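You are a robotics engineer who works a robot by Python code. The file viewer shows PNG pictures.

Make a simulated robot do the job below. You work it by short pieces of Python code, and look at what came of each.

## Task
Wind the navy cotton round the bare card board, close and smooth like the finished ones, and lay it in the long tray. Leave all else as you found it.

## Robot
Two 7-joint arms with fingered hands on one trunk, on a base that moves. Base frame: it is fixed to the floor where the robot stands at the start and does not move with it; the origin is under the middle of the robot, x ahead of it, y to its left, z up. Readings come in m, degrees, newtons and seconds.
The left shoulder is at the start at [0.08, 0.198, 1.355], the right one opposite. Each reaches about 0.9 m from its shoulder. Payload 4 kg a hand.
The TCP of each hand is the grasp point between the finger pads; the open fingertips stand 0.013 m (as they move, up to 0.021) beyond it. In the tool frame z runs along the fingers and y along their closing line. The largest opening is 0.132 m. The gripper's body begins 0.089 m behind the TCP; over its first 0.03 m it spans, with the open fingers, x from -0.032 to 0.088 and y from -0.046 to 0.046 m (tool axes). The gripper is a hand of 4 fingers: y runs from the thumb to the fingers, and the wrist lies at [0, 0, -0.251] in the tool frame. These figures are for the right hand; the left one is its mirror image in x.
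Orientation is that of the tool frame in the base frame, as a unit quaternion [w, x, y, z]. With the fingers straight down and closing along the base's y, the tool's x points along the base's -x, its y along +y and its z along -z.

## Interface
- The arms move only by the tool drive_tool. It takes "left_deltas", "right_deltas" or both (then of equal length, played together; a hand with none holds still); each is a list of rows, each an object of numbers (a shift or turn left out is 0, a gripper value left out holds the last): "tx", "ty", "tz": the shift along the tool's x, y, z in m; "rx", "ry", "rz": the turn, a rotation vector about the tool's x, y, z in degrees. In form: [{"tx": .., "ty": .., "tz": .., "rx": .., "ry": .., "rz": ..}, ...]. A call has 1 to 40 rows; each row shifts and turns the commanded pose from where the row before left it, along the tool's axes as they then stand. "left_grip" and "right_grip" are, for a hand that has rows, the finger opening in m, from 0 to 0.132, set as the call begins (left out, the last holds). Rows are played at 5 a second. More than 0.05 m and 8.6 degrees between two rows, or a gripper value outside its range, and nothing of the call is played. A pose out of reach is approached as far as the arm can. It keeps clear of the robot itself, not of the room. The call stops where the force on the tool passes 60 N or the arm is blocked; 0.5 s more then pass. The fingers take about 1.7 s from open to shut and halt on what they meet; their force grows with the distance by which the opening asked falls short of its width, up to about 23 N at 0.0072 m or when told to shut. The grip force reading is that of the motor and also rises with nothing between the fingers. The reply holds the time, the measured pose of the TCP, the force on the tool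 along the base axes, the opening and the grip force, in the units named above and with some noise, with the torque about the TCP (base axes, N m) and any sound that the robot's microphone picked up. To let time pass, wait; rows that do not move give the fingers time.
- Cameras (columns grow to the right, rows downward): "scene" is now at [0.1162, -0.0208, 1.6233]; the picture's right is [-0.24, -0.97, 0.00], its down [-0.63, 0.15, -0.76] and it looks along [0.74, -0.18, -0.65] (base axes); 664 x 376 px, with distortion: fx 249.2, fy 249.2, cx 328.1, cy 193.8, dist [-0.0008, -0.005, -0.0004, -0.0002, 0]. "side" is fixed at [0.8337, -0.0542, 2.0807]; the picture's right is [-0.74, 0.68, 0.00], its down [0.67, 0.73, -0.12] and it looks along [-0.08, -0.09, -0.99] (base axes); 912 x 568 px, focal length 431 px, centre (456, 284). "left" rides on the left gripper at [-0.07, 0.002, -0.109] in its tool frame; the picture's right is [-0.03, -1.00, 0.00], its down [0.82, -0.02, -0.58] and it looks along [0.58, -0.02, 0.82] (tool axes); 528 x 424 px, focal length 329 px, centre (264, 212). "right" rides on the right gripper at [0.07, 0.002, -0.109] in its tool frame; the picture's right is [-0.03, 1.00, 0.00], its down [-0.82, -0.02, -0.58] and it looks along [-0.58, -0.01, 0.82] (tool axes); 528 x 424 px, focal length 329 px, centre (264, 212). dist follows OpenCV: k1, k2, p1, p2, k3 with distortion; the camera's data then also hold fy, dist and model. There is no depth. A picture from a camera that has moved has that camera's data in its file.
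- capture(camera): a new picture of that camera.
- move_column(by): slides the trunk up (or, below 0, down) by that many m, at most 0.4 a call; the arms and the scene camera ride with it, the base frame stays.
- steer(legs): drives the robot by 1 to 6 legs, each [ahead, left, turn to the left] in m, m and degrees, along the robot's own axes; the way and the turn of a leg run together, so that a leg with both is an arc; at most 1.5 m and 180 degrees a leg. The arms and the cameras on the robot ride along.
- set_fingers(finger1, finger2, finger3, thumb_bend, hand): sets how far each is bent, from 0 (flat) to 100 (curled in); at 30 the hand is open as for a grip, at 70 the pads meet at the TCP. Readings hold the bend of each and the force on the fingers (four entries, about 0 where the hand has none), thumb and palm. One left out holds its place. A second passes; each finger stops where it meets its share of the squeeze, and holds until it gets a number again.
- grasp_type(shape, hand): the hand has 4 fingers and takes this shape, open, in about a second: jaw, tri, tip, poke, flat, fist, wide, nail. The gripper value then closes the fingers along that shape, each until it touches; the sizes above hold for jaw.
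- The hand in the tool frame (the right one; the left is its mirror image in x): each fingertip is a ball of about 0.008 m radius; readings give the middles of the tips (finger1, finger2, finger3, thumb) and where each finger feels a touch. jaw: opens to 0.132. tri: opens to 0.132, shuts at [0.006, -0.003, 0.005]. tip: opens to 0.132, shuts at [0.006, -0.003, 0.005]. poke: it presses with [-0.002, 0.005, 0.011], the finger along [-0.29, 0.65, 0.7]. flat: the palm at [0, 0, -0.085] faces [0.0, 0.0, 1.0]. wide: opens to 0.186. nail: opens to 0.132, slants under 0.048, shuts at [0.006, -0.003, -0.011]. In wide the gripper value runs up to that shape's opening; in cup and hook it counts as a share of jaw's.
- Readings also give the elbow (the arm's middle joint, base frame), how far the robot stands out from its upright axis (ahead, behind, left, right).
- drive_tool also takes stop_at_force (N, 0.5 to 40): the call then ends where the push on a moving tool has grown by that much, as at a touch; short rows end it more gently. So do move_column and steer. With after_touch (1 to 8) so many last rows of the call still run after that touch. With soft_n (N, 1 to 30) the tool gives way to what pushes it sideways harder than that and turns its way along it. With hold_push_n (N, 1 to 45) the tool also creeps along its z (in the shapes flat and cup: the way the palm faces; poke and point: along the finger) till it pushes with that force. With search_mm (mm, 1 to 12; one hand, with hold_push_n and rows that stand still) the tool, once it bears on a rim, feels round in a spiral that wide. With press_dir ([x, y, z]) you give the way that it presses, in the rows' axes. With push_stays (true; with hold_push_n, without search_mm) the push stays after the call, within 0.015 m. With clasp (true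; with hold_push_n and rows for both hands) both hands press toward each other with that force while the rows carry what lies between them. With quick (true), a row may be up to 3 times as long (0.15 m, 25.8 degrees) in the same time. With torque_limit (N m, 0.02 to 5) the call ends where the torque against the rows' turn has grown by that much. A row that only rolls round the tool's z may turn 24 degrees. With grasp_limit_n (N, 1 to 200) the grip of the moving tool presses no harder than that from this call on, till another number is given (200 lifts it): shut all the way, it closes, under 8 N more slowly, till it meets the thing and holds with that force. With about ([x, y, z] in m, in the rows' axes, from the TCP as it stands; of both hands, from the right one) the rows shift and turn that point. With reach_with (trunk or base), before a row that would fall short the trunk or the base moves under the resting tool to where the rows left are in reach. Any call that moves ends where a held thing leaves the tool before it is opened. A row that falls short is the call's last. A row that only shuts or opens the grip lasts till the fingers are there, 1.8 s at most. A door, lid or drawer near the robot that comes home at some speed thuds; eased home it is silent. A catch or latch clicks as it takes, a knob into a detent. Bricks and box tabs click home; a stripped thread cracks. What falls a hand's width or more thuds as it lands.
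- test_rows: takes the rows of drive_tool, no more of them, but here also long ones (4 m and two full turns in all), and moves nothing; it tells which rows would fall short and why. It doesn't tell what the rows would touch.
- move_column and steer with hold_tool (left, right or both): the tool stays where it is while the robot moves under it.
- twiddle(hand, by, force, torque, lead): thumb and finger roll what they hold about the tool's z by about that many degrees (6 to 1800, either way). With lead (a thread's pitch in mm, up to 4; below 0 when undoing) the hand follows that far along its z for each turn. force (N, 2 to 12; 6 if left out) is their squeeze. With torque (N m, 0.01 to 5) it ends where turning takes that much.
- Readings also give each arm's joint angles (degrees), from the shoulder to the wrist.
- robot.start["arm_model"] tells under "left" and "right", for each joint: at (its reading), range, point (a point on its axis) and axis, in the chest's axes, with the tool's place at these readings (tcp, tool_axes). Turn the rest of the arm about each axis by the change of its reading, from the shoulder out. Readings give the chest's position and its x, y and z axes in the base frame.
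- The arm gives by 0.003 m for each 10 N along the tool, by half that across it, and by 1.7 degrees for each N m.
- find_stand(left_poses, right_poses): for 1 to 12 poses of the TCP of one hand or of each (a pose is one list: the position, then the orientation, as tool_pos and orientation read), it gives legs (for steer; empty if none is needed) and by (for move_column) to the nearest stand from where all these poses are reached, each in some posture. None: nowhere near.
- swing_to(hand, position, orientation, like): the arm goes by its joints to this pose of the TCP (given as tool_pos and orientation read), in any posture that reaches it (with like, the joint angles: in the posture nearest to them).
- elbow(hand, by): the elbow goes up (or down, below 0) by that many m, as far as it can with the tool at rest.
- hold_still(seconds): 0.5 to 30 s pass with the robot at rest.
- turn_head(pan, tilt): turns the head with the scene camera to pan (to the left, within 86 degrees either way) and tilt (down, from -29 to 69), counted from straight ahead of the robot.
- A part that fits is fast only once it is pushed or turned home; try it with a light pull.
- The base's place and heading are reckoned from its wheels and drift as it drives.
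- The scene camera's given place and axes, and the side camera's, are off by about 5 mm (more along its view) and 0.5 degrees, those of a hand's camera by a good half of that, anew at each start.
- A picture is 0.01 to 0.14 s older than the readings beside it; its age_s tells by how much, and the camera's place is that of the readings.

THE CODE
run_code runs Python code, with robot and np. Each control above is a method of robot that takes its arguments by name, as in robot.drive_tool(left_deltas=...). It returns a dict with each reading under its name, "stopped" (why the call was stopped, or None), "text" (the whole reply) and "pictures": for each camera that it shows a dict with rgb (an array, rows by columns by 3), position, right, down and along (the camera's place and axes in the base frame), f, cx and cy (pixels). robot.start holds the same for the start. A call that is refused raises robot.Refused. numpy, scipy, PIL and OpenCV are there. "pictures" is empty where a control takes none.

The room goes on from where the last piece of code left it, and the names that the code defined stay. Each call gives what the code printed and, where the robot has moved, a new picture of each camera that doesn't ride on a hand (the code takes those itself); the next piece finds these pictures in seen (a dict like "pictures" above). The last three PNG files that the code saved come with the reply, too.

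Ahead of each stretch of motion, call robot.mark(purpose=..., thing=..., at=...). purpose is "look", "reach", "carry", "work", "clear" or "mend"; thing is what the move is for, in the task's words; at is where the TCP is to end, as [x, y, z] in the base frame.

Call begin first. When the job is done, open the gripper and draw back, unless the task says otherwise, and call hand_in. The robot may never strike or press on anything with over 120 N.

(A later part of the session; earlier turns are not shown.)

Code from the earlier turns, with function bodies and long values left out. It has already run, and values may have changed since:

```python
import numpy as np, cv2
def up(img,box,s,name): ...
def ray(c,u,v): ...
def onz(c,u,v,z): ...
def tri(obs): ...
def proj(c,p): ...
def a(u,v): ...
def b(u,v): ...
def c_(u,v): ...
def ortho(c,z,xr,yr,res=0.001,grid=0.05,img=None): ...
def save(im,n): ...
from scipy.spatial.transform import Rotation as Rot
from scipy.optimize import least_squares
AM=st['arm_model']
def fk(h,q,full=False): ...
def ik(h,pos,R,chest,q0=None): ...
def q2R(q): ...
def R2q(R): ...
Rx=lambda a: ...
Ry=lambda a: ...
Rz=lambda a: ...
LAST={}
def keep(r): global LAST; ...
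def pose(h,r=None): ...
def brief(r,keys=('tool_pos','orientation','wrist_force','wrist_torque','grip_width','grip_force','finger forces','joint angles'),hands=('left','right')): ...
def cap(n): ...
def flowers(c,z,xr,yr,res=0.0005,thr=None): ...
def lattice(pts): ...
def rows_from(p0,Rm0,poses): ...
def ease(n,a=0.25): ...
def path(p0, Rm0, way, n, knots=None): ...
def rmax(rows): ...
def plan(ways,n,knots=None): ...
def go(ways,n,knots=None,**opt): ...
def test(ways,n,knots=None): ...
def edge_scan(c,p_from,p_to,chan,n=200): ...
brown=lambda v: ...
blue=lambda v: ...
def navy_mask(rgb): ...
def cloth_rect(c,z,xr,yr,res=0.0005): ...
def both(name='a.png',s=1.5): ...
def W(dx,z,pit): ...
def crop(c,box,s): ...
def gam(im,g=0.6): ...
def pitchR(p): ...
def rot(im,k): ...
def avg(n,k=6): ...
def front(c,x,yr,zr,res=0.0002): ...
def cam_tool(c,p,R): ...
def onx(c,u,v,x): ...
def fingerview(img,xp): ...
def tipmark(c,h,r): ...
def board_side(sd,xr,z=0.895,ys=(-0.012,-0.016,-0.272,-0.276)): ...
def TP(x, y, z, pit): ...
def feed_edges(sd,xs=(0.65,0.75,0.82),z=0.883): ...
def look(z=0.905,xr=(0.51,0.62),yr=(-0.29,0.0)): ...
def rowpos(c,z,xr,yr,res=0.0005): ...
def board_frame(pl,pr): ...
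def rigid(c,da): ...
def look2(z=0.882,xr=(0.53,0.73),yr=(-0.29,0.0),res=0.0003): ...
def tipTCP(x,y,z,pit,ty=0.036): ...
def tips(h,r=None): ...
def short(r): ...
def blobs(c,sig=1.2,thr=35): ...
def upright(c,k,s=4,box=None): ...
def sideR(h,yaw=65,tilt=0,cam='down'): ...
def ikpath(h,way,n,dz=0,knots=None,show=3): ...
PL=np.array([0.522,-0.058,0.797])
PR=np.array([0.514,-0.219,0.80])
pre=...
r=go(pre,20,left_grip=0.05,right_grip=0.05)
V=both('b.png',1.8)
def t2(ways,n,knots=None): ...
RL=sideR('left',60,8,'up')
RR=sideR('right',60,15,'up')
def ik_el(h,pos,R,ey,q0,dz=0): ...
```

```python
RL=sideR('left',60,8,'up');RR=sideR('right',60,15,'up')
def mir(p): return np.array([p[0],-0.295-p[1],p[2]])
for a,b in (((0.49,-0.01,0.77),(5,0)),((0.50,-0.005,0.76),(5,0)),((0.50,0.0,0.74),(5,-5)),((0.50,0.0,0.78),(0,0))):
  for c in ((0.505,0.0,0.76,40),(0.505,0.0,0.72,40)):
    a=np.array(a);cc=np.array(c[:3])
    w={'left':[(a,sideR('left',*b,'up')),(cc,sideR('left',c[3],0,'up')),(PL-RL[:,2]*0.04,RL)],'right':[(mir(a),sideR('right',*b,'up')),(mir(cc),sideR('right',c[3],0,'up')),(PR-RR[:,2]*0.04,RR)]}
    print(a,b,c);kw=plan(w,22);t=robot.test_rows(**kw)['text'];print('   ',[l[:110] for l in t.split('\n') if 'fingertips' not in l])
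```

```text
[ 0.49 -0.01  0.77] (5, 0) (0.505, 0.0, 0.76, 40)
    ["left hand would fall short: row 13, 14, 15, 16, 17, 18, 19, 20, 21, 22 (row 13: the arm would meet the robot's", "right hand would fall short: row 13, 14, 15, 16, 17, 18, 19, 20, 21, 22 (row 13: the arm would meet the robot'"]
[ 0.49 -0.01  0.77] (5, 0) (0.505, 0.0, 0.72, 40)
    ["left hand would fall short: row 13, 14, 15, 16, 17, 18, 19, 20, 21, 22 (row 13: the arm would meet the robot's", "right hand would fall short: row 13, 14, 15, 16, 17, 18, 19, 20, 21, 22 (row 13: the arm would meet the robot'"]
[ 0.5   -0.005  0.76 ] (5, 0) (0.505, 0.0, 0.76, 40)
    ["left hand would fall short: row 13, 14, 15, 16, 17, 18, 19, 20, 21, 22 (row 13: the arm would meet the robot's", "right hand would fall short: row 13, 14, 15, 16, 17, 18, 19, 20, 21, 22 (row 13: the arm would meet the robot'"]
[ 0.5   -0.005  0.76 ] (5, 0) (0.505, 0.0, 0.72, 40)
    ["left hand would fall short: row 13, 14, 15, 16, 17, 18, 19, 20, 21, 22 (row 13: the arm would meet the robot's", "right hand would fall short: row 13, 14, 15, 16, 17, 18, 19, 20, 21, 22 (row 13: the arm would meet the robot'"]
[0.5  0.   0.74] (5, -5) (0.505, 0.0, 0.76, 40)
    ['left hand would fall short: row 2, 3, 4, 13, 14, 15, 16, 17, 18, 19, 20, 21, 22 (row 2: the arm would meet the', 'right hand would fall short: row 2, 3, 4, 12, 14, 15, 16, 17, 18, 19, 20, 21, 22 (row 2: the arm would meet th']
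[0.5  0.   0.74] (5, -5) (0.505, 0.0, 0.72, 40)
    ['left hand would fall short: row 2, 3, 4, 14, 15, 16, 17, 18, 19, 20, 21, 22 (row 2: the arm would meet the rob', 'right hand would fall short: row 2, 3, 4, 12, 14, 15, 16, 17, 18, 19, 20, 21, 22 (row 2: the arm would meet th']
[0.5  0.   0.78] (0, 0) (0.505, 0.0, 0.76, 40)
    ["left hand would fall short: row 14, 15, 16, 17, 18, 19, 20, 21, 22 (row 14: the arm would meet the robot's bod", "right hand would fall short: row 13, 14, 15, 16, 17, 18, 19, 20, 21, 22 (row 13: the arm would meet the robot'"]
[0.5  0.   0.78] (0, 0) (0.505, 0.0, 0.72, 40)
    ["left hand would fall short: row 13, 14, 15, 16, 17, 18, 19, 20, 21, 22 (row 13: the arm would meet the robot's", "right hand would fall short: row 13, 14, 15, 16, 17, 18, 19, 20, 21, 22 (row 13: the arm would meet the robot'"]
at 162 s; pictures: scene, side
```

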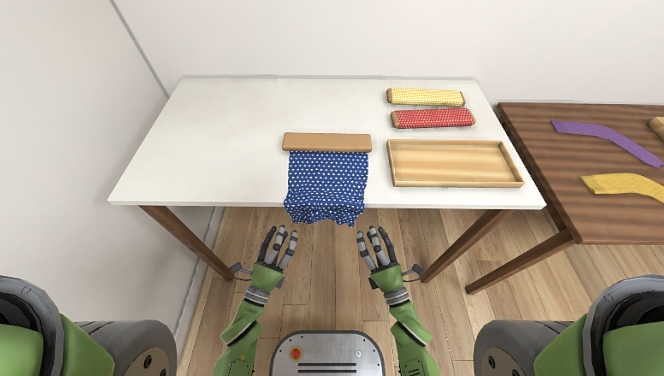

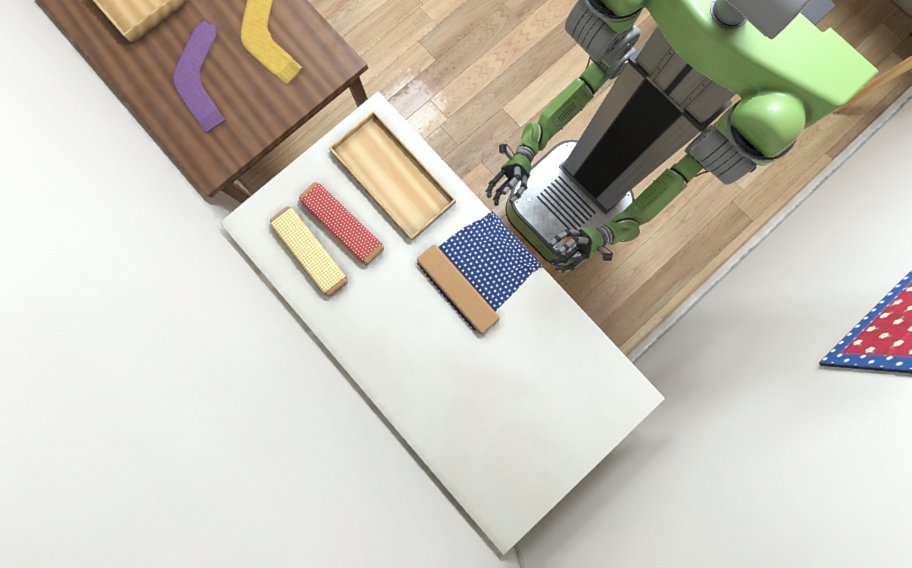

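```python
def tshift(ways,n,off,knots=None,L=130):
    kw={}
    for h,w in ways.items():
        p0,R0=pose(h);off=np.array(off,float)
        ps=[(p0+off*k/3,R0) for k in (1,2,3)]+[(p+off,R) for p,R in path(p0,R0,w,n,knots)]
        kw[h+'_deltas']=rows_from(p0,R0,ps)
    t=robot.test_rows(**kw)['text'];print(off,[l[:L] for l in t.split('\n') if 'fingertips' not in l])
for yaw in (60,50):
  RL=sideR('left',yaw,8,'up');RR=sideR('right',yaw,15,'up')
  w={'left':[(PL-RL[:,2]*0.045,RL),(PL,RL),(np.array([0.515,-0.035,0.77]),sideR('left',yaw,0,'up'))],'right':[(PR-RR[:,2]*0.045,RR),(PR,RR),(np.array([0.515,-0.262,0.77]),sideR('right',yaw,0,'up'))]}
  for off in ((0.05,0,0),(0.08,0,0),(0.11,0,0),(0.14,0,0),(0.14,0,0.05),(0.18,0,0.08)):
    tshift(w,24,off)
```

```text
[0.05 0.   0.  ] ['left hand would fall short: row 6, 7, 8, 9, 10, 11, 12, 13, 14, 15, 16, 17, 18, 19, 20, 21, 26 (row 6: the arm would meet the robo', 'right hand would fall short: row 6, 7, 8, 9, 10, 11, 12, 13, 14, 15, 16, 17, 18, 19, 24, 25, 26, 27 (row 6: the arm would meet the']
[0.08 0.   0.  ] ['every row is in reach']
[0.11 0.   0.  ] ['every row is in reach']
[0.14 0.   0.  ] ['every row is in reach']
[0.14 0.   0.05] ["left hand would fall short: row 9, 10, 11, 12, 13, 14, 15, 16, 17, 18, 19, 20, 27 (row 9: the arm would meet the robot's body; sho"]
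[0.18 0.   0.08] ["left hand would fall short: row 9 (row 9: the arm would meet the robot's body; short by 0.003 m and 3.0 degrees; another posture o"]
[0.05 0.   0.  ] ["left hand would fall short: row 6, 7, 8, 9, 10, 11, 12, 13, 14, 15, 16, 17, 18, 19, 20 (row 6: the arm would meet the robot's body", 'right hand would fall short: row 6, 7, 8, 9, 10, 11, 12, 13, 14, 15, 16, 17, 18, 19, 23, 25, 26, 27 (row 6: the arm would meet the']
[0.08 0.   0.  ] ['every row is in reach']
[0.11 0.   0.  ] ['every row is in reach']
[0.14 0.   0.  ] ['every row is in reach']
[0.14 0.   0.05] ['every row is in reach']
[0.18 0.   0.08] ['every row is in reach']
at 162 s; pictures: scene, side
```

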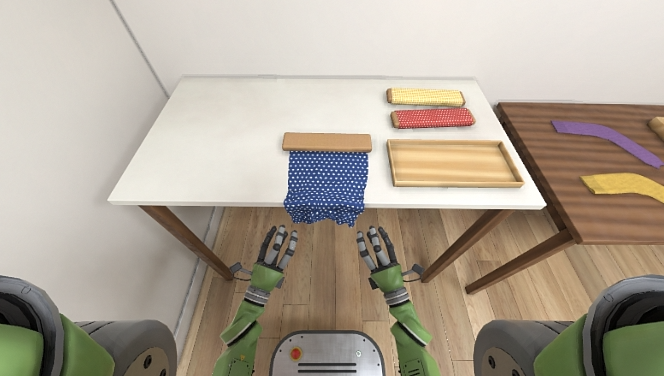

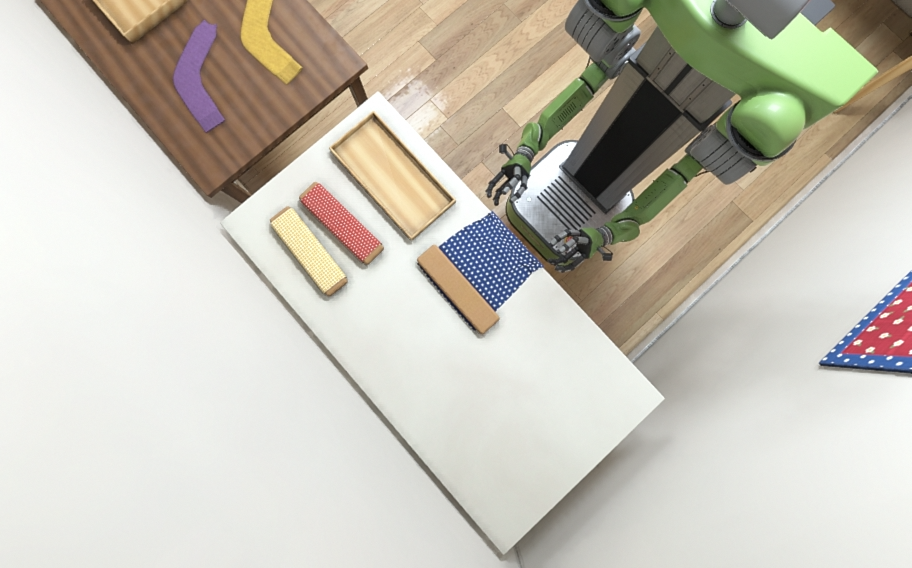

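```python
def ok(ways,n,knots=None):
    kw=plan(ways,n,knots);t=robot.test_rows(**kw)['text']
    good='every row is in reach' in t
    if not good: print([l[:260] for l in t.split('\n') if 'fingertips' not in l])
    return good
robot.mark(purpose='mend',thing='navy cotton',at=[0.50,-0.019,0.79])
r=keep(robot.steer(legs=[[-0.115,0,0]],hold_tool='both')); short(r); print(r['robot x, y, heading'],r['chest position'])
RL=sideR('left',60,8,'up');RR=sideR('right',60,15,'up')
w={'left':[(PL-RL[:,2]*0.045,RL)],'right':[(PR-RR[:,2]*0.045,RR)]}
if ok(w,12):
    r=go(w,12); short(r); brief(r,('joint angles','elbow'))
V=both('b.png',1.8);V['s']=cap('scene');V['d']=cap('side')
print(np.round(tips('left'),3),np.round(tips('right'),3))
```

```text
t 165.6 stop None []
   left [0.4566, -0.0255, 0.827] F [-0.7, -0.6, 0.2] w 0.0485 ff [0.1, 0.0, 0.0, 0.0, 0.0, 0.0]
   right [0.4552, -0.2666, 0.8285] F [-0.1, -0.1, 0.5] w 0.0497 ff [0.0, 0.0, 0.0, 0.0, 0.0, 0.0]
[-0.0592, -0.1472, 0.3] [-0.0605, -0.1486, 1.2005]
t 168.6 stop None []
   left [0.4996, -0.0197, 0.7919] F [0.4, -0.4, 0.0] w 0.0485 ff [0.1, 0.0, 0.1, 0.1, 0.1, 0.0]
   right [0.4915, -0.2578, 0.7877] F [-0.6, -0.1, 0.4] w 0.0497 ff [0.0, 0.0, 0.0, 0.1, 0.0, 0.1]
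t 168.6 stopped None base [-0.0593, -0.1473, 0.3] chest [-0.0577, -0.1481, 1.1993] out [0.609, 0.275, 0.394, 0.369]
  left {'joint angles': [22.2, 6.9, 11.2, 53.7, -112.2, 103.4, 128.3], 'elbow': [0.1173, 0.09, 0.8847]}
  right {'joint angles': [19.6, 16.9, -10.4, 60.2, -104.6, 104.6, 121.9], 'elbow': [0.1181, -0.3788, 0.8791]}
[[ 0.53  -0.006  0.81 ]
 [ 0.532 -0.011  0.775]
 [ 0.475 -0.043  0.774]
 [ 0.473 -0.039  0.811]] [[ 0.52  -0.274  0.806]
 [ 0.524 -0.266  0.772]
 [ 0.468 -0.233  0.772]
 [ 0.464 -0.241  0.807]]
at 169 s; pictures: scene, side, b.png
```

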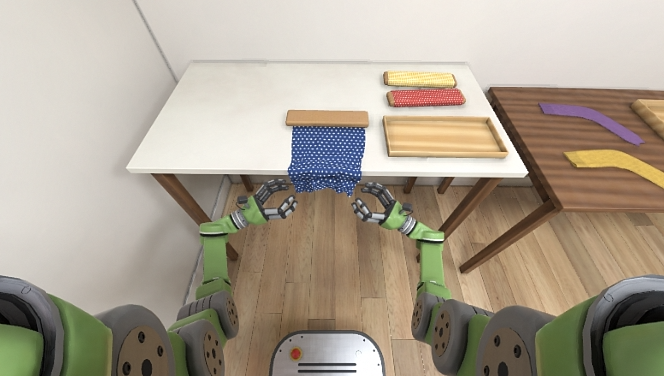

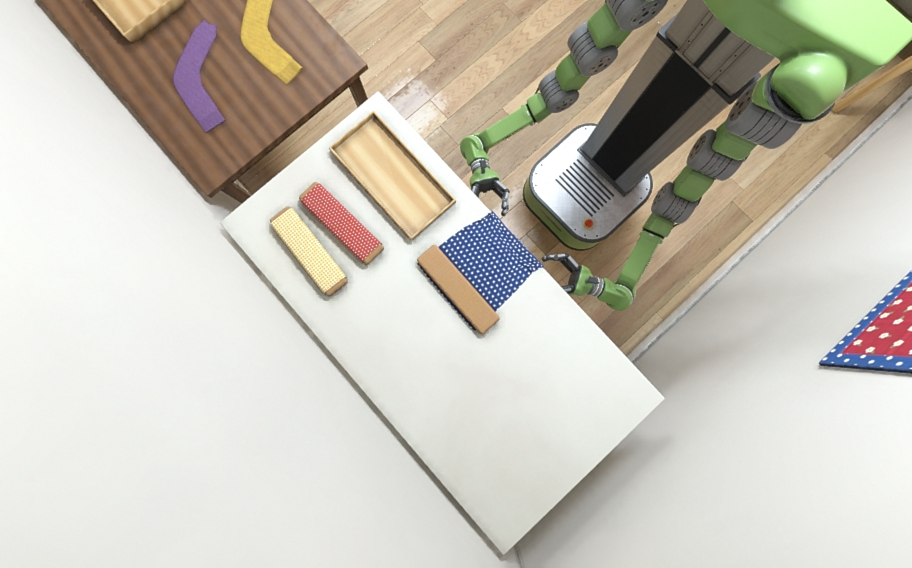

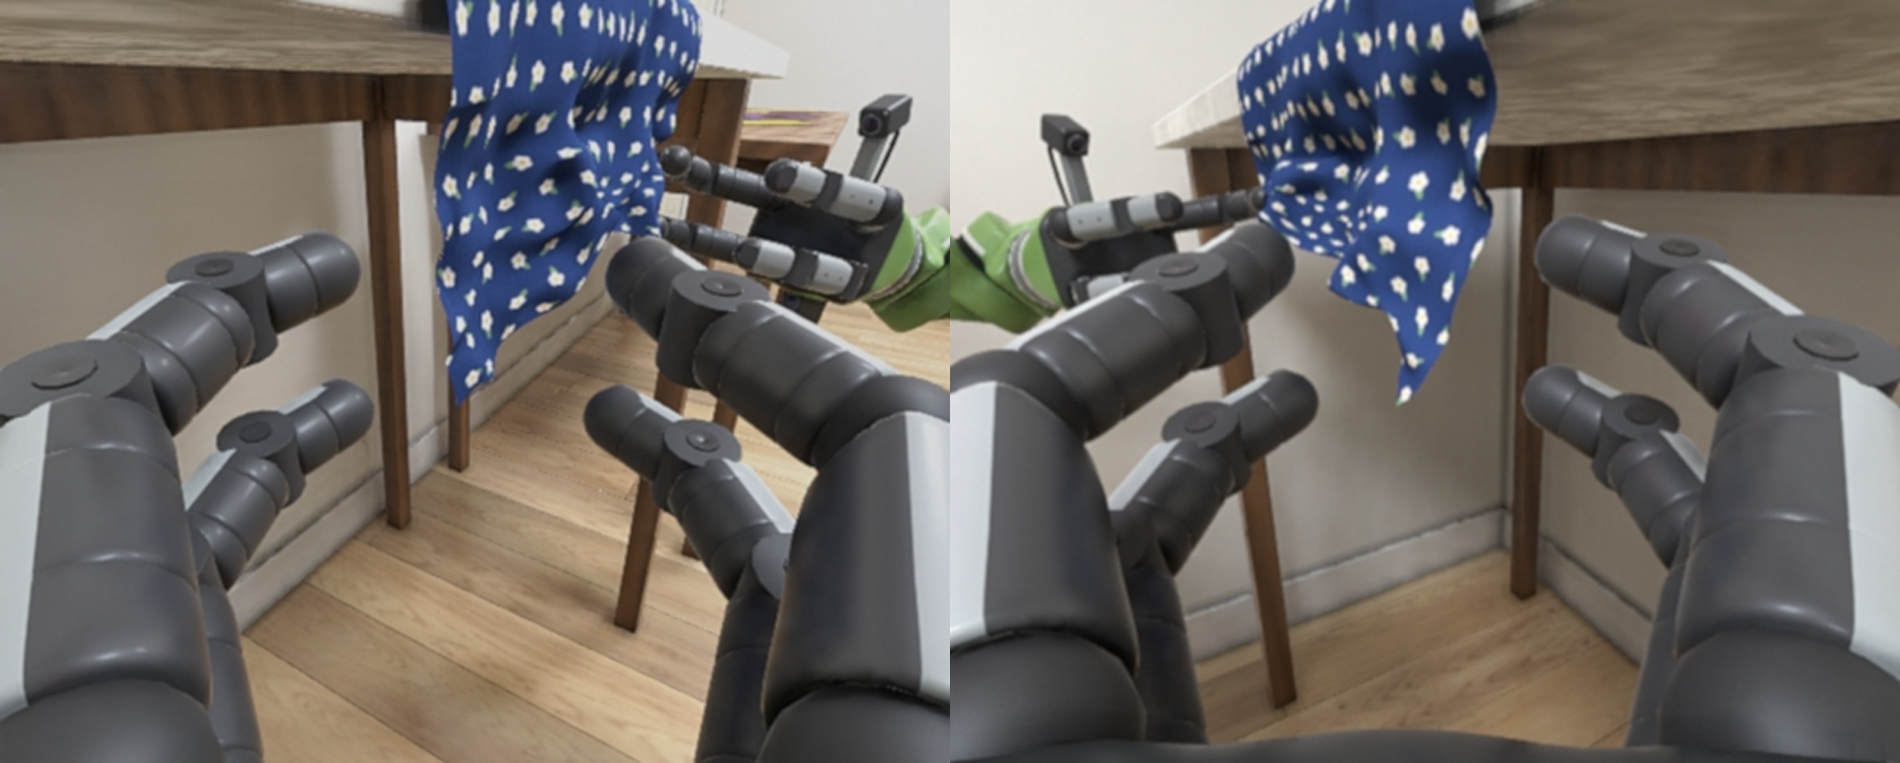

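```python
def overlay(c,pts,s=3,rad=None):
    im=gam(cv2.resize(c['rgb'],None,fx=s,fy=s,interpolation=cv2.INTER_CUBIC),0.65).copy()
    for p in np.atleast_2d(pts):
        u,v=proj(c,p)[0];d=np.linalg.norm(p-c['position'])
        cv2.circle(im,(int((u+.5)*s),int((v+.5)*s)),int(s*c['f']*(rad or 0.002)/d)+1,(255,0,0),1)
    return im
ptsL=np.array([[0.5205,-0.0457,0.7648],PL+RL@[0.018,0,0.005],PL+RL@[-0.018,0,0.005]])
ptsR=np.array([[0.5033,-0.221,0.7625],PR+RR@[0.018,0,0.005],PR+RR@[-0.018,0,0.005]])
print(ptsL,ptsR)
save(np.hstack([overlay(V['l'],ptsL)[:800,450:1250],overlay(V['r'],ptsR)[:800,350:1150]]),'a.png')
save(overlay(V['s'],np.vstack([ptsL,ptsR]),12)[160*12:215*12,275*12:385*12],'c.png')
```

```text
[[ 0.5205 -0.0457  0.7648]
 [ 0.5257 -0.0645  0.7799]
 [ 0.5232 -0.0601  0.8155]] [[ 0.5033 -0.221   0.7625]
 [ 0.5141 -0.2189  0.8187]
 [ 0.5187 -0.2108  0.7839]]
at 169 s; pictures: a.png, c.png
```

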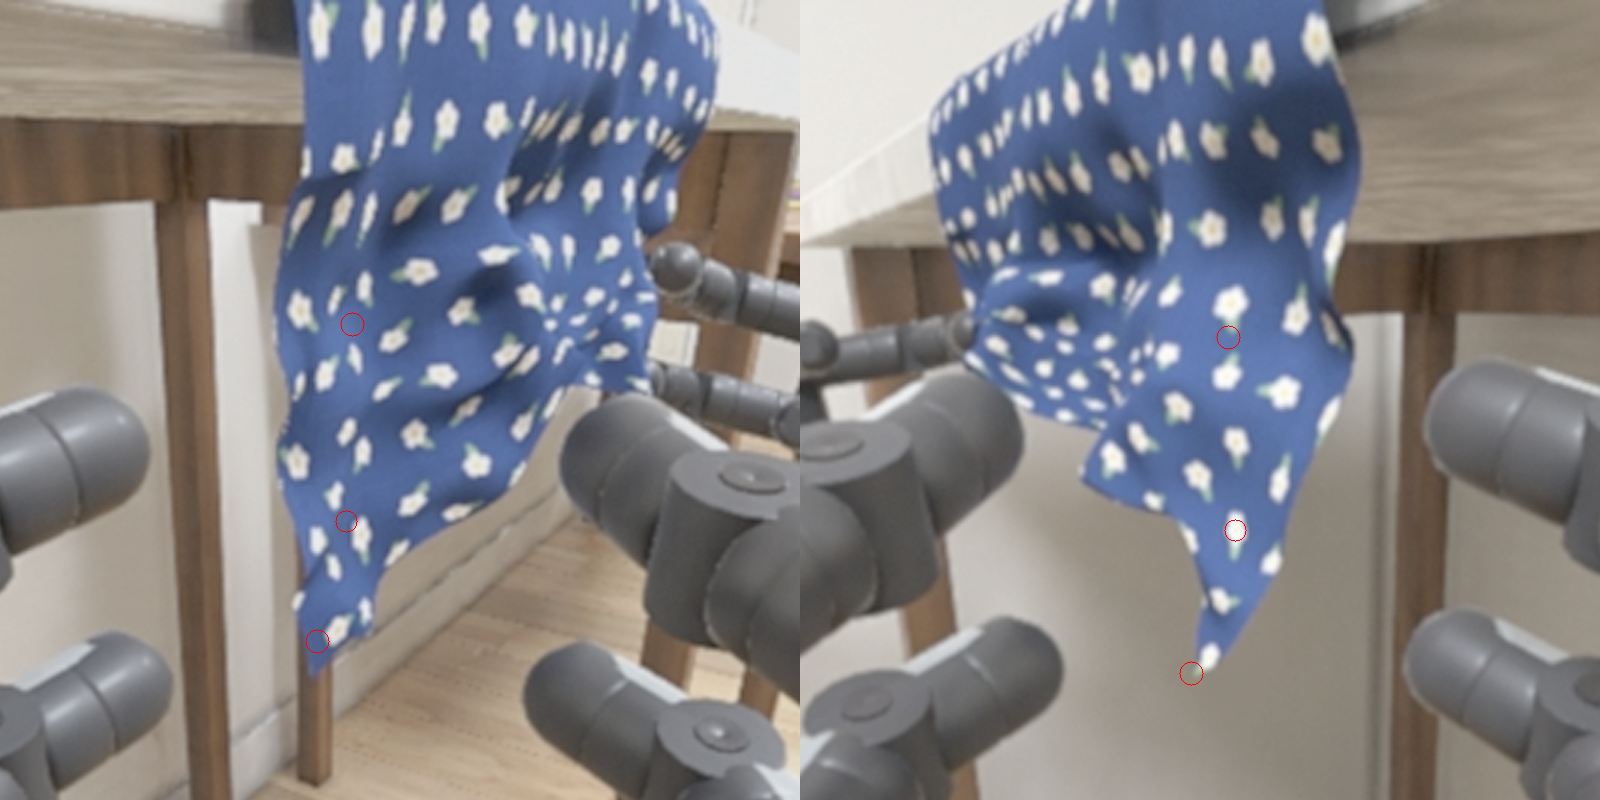

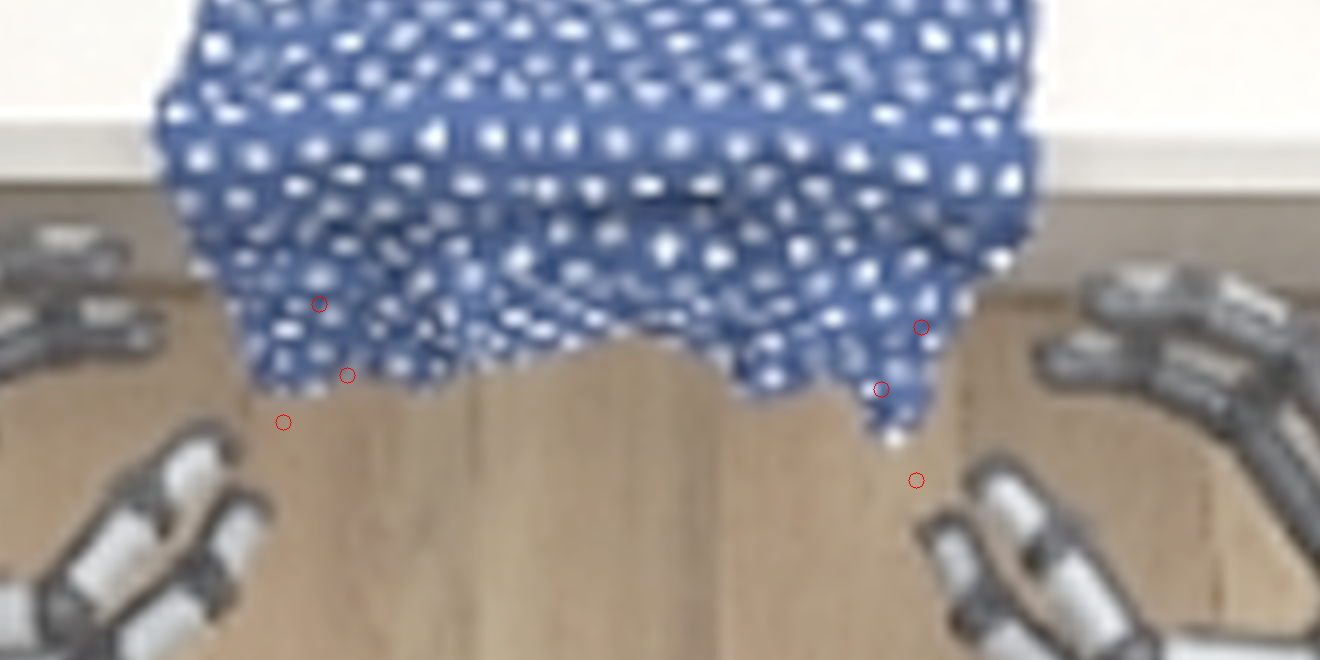

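```python
robot.mark(purpose='mend',thing='navy cotton',at=[0.52,-0.055,0.797])
w={'left':[(PL-RL[:,2]*0.004+[0,0,-0.001],RL)],'right':[(PR-RR[:,2]*0.004+[-0.002,0,0],RR)]}
r=go(w,6); short(r)
r=keep(robot.drive_tool(left_deltas=[{}]*2,right_deltas=[{}]*2,left_grip=0.0,right_grip=0.0,grasp_limit_n=12)); short(r)
print(r['left_grip_force'],r['right_grip_force'])
V=both('b.png',1.8);V['s']=cap('scene')
save(gam(crop(V['s'],(270,140,390,225),11)),'c.png')
print(np.round(tips('left'),3),np.round(tips('right'),3))
```

```text
t 171.1 stop None []
   left [0.5177, -0.053, 0.7946] F [-0.5, -0.5, 0.2] w 0.0485 ff [0.1, 0.0, 0.0, 0.0, 0.0, 0.0]
   right [0.5086, -0.2231, 0.7994] F [-0.7, 0.8, 0.6] w 0.0497 ff [0.1, 0.0, 0.0, 0.1, 0.0, 0.1]
t 173.6 stop None []
   left [0.518, -0.053, 0.7945] F [0.4, -0.7, -0.1] w 0.0 ff [0.1, 0.0, 0.0, 0.0, 0.0, 0.1]
   right [0.5089, -0.2229, 0.7994] F [0.6, 0.3, -0.3] w 0.0001 ff [0.1, 0.1, 0.0, 0.1, 0.0, 0.0]
11.9 12.0
[[ 0.528 -0.053  0.814]
 [ 0.527 -0.057  0.777]
 [ 0.516 -0.063  0.777]
 [ 0.516 -0.06   0.814]] [[ 0.517 -0.225  0.819]
 [ 0.52  -0.217  0.785]
 [ 0.509 -0.21   0.783]
 [ 0.504 -0.218  0.819]]
at 175 s; pictures: scene, side, b.png, c.png
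```

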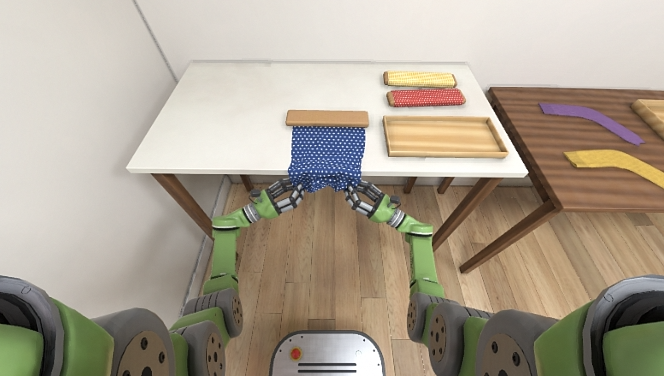

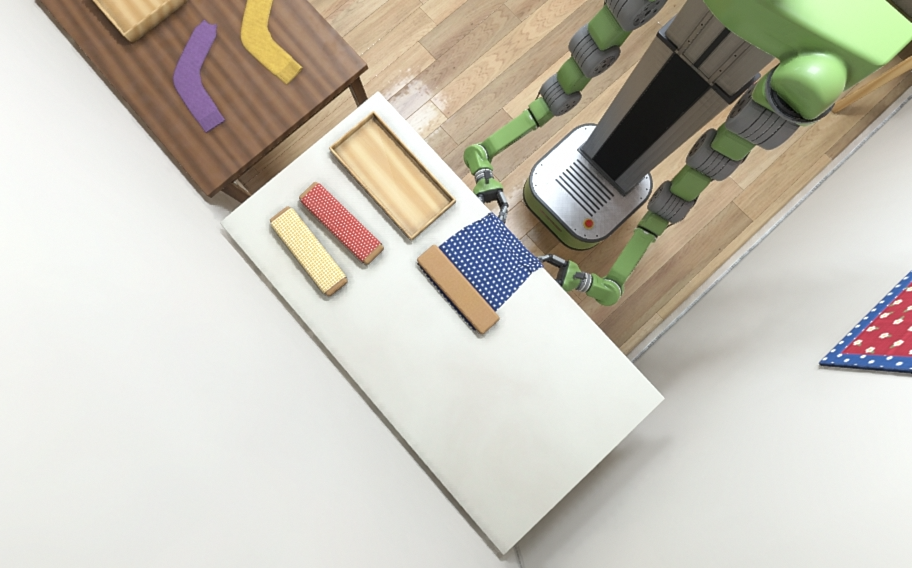

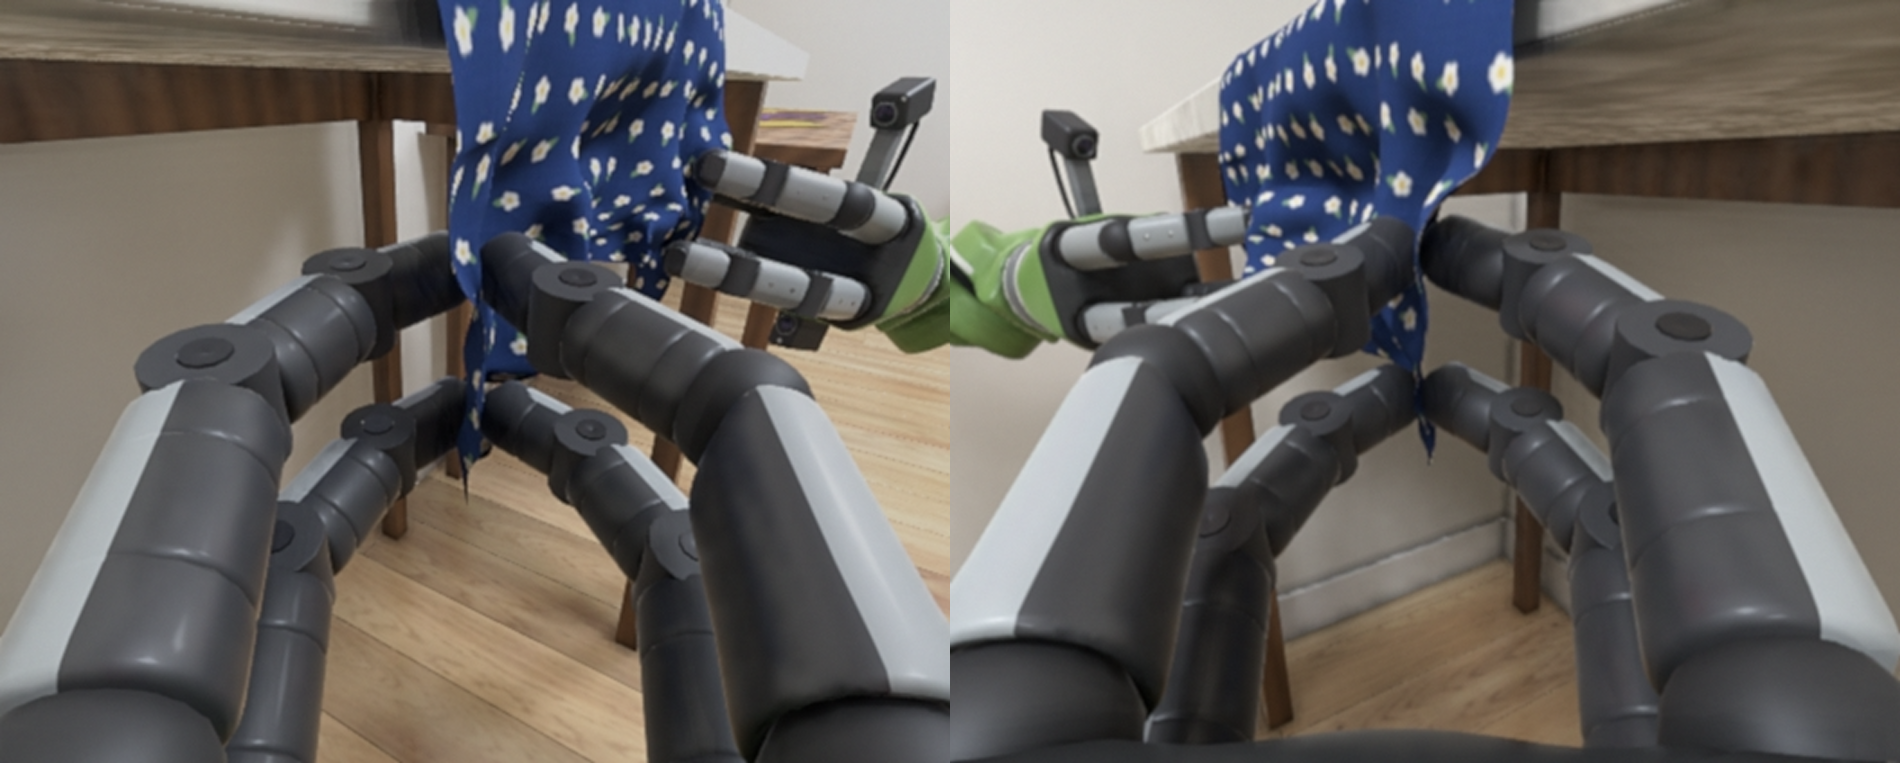

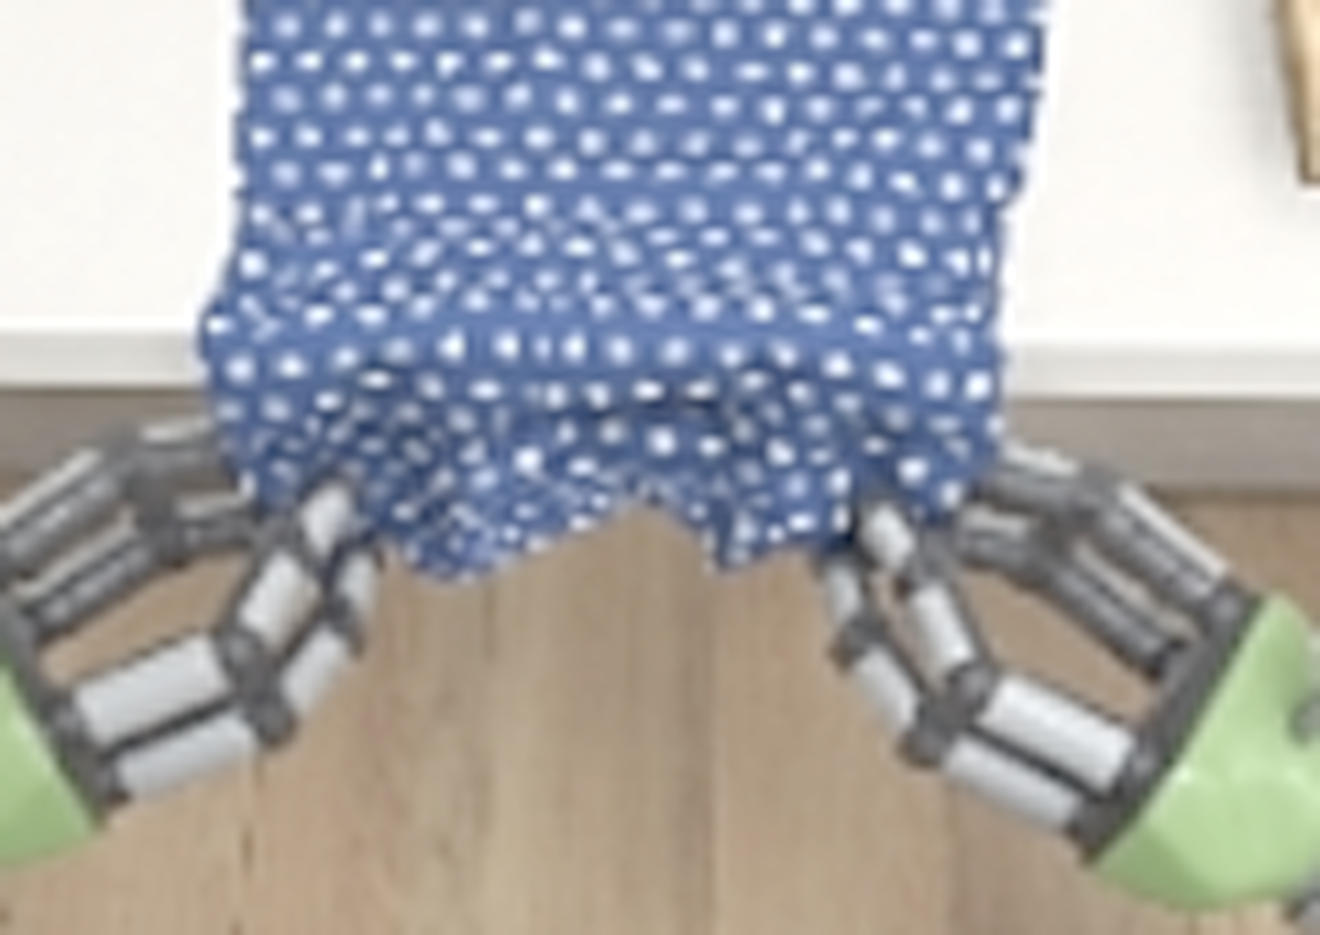

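```python
robot.mark(purpose='mend',thing='navy cotton',at=[0.514,-0.048,0.782])
RL0=sideR('left',62,0,'up');RR0=sideR('right',62,0,'up')
w={'left':[(np.array([0.514,-0.048,0.782]),RL0)],'right':[(np.array([0.514,-0.252,0.787]),RR0)]}
if ok(w,12):
    kw=plan(w,12)
    for k in kw: kw[k]+= [{}]*3
    r=keep(robot.drive_tool(**kw,stop_at_force=5)); short(r)
def see(box=(270,140,390,235),s=10):
    V=both('b.png',1.8);V['s']=cap('scene');V['d']=cap('side')
    save(gam(crop(V['s'],box,s)),'c.png');return V
V=see()
print(np.round(tips('left'),3),np.round(tips('right'),3))
```

```text
t 178.1 stop None []
   left [0.5155, -0.0502, 0.7836] F [0.2, -0.9, -0.5] w 0.0 ff [0.0, 0.0, 0.0, 0.0, 0.1, 0.1]
   right [0.5163, -0.2516, 0.7884] F [-0.4, 0.2, 0.1] w 0.0001 ff [0.0, 0.0, 0.1, 0.0, 0.0, 0.0]
[[ 0.525 -0.053  0.802]
 [ 0.524 -0.053  0.766]
 [ 0.513 -0.058  0.766]
 [ 0.514 -0.059  0.802]] [[ 0.527 -0.249  0.807]
 [ 0.525 -0.248  0.771]
 [ 0.514 -0.242  0.771]
 [ 0.514 -0.243  0.806]]
at 179 s; pictures: scene, side, b.png, c.png
```

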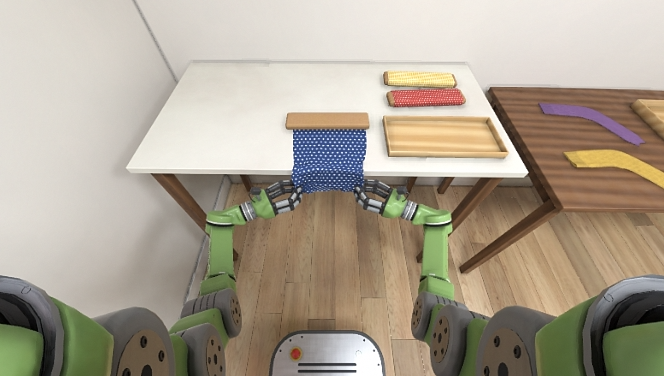

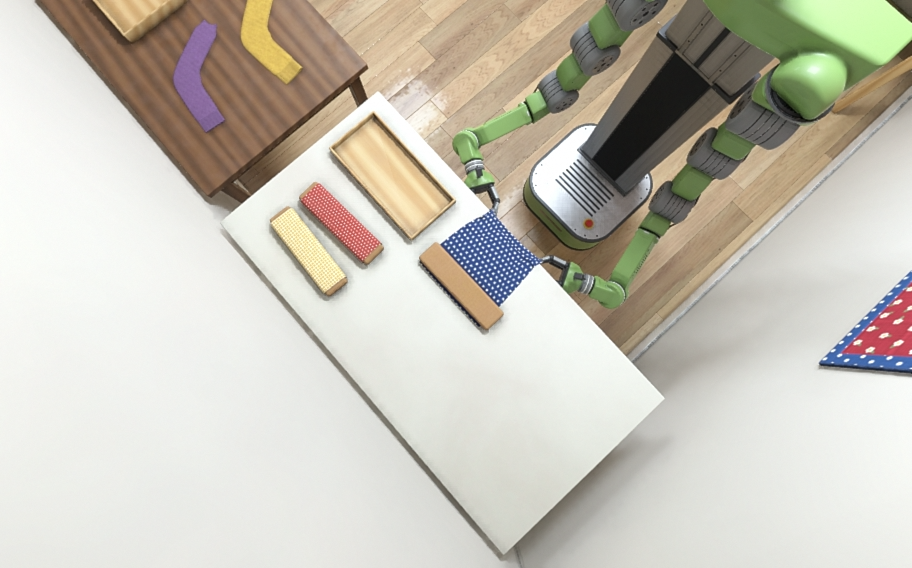

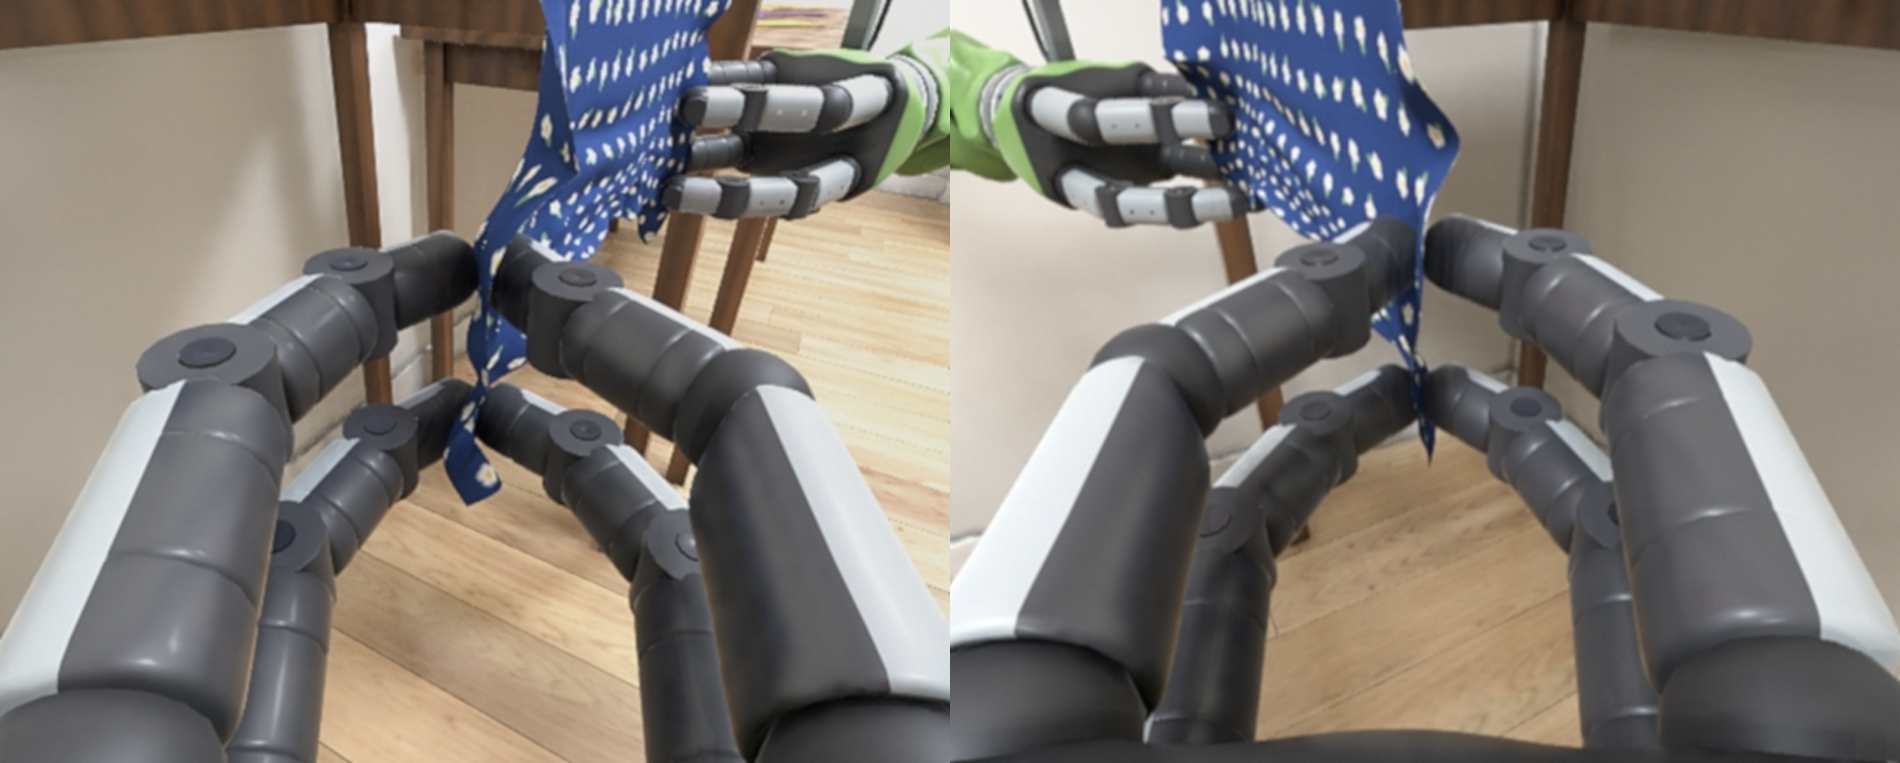

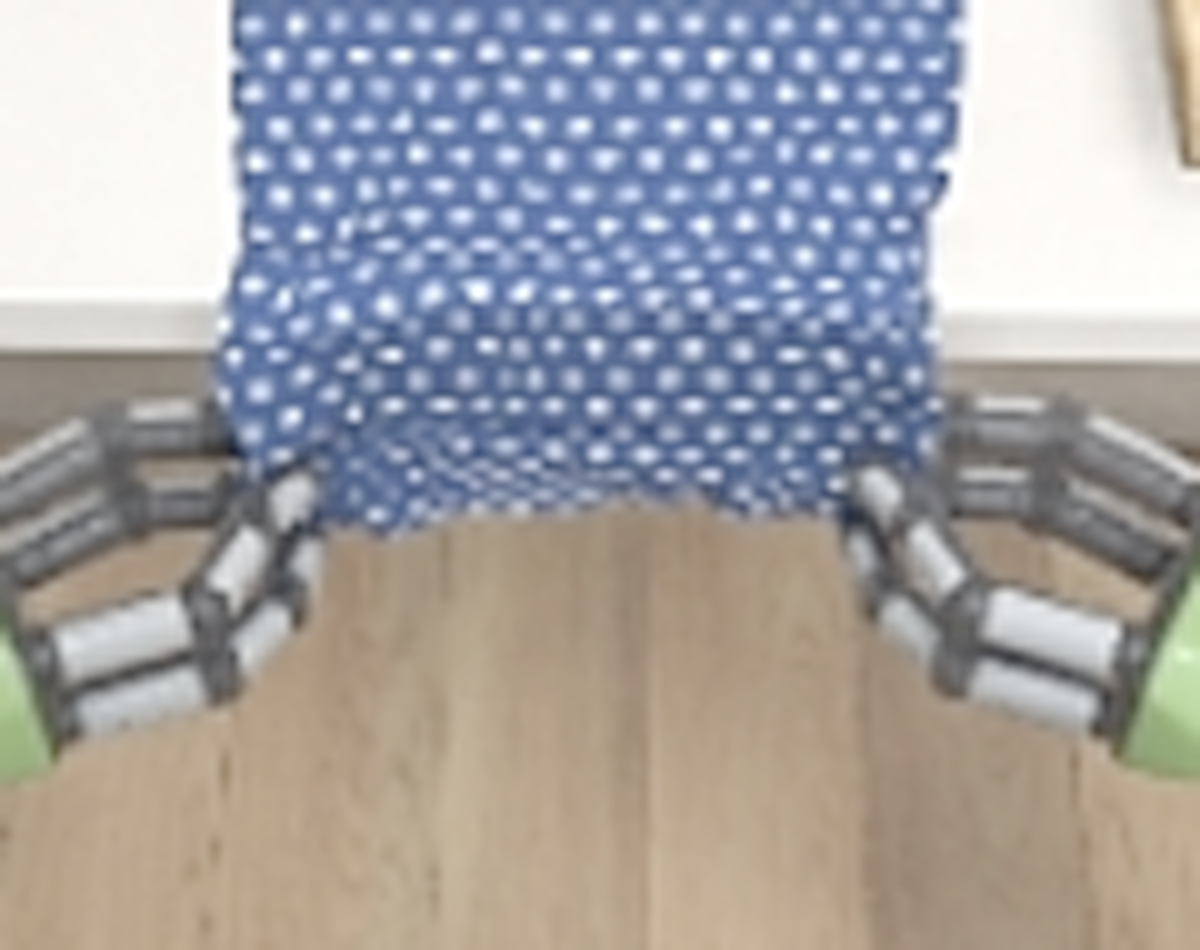

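```python
def shift(dl,dr,n,still=3,**opt):
    kw={}
    for h,d in (('left',dl),('right',dr)):
        if d is None: continue
        p0,R0=pose(h);kw[h+'_deltas']=rows_from(p0,R0,path(p0,R0,[(p0+np.array(d,float),R0)],n))+[{}]*still
    return keep(robot.drive_tool(**kw,**opt))
robot.mark(purpose='mend',thing='navy cotton',at=[0.515,-0.040,0.783])
r=shift([0,0.010,0],[0,-0.008,0],7,stop_at_force=4); short(r)
V=see()
print(np.round(tips('left'),3),np.round(tips('right'),3))
```

```text
t 181.7 stop None []
   left [0.5148, -0.0412, 0.7825] F [-0.1, -2.5, 0.5] w 0.0 ff [0.1, 0.0, 0.1, 0.0, 0.0, 0.1]
   right [0.515, -0.2592, 0.787] F [-0.7, 2.3, -0.9] w 0.0001 ff [0.1, 0.0, 0.0, 0.0, 0.1, 0.0]
[[ 0.525 -0.044  0.801]
 [ 0.523 -0.044  0.764]
 [ 0.512 -0.049  0.765]
 [ 0.513 -0.05   0.801]] [[ 0.525 -0.257  0.805]
 [ 0.524 -0.256  0.77 ]
 [ 0.513 -0.25   0.769]
 [ 0.512 -0.25   0.805]]
at 183 s; pictures: scene, side, b.png, c.png
```

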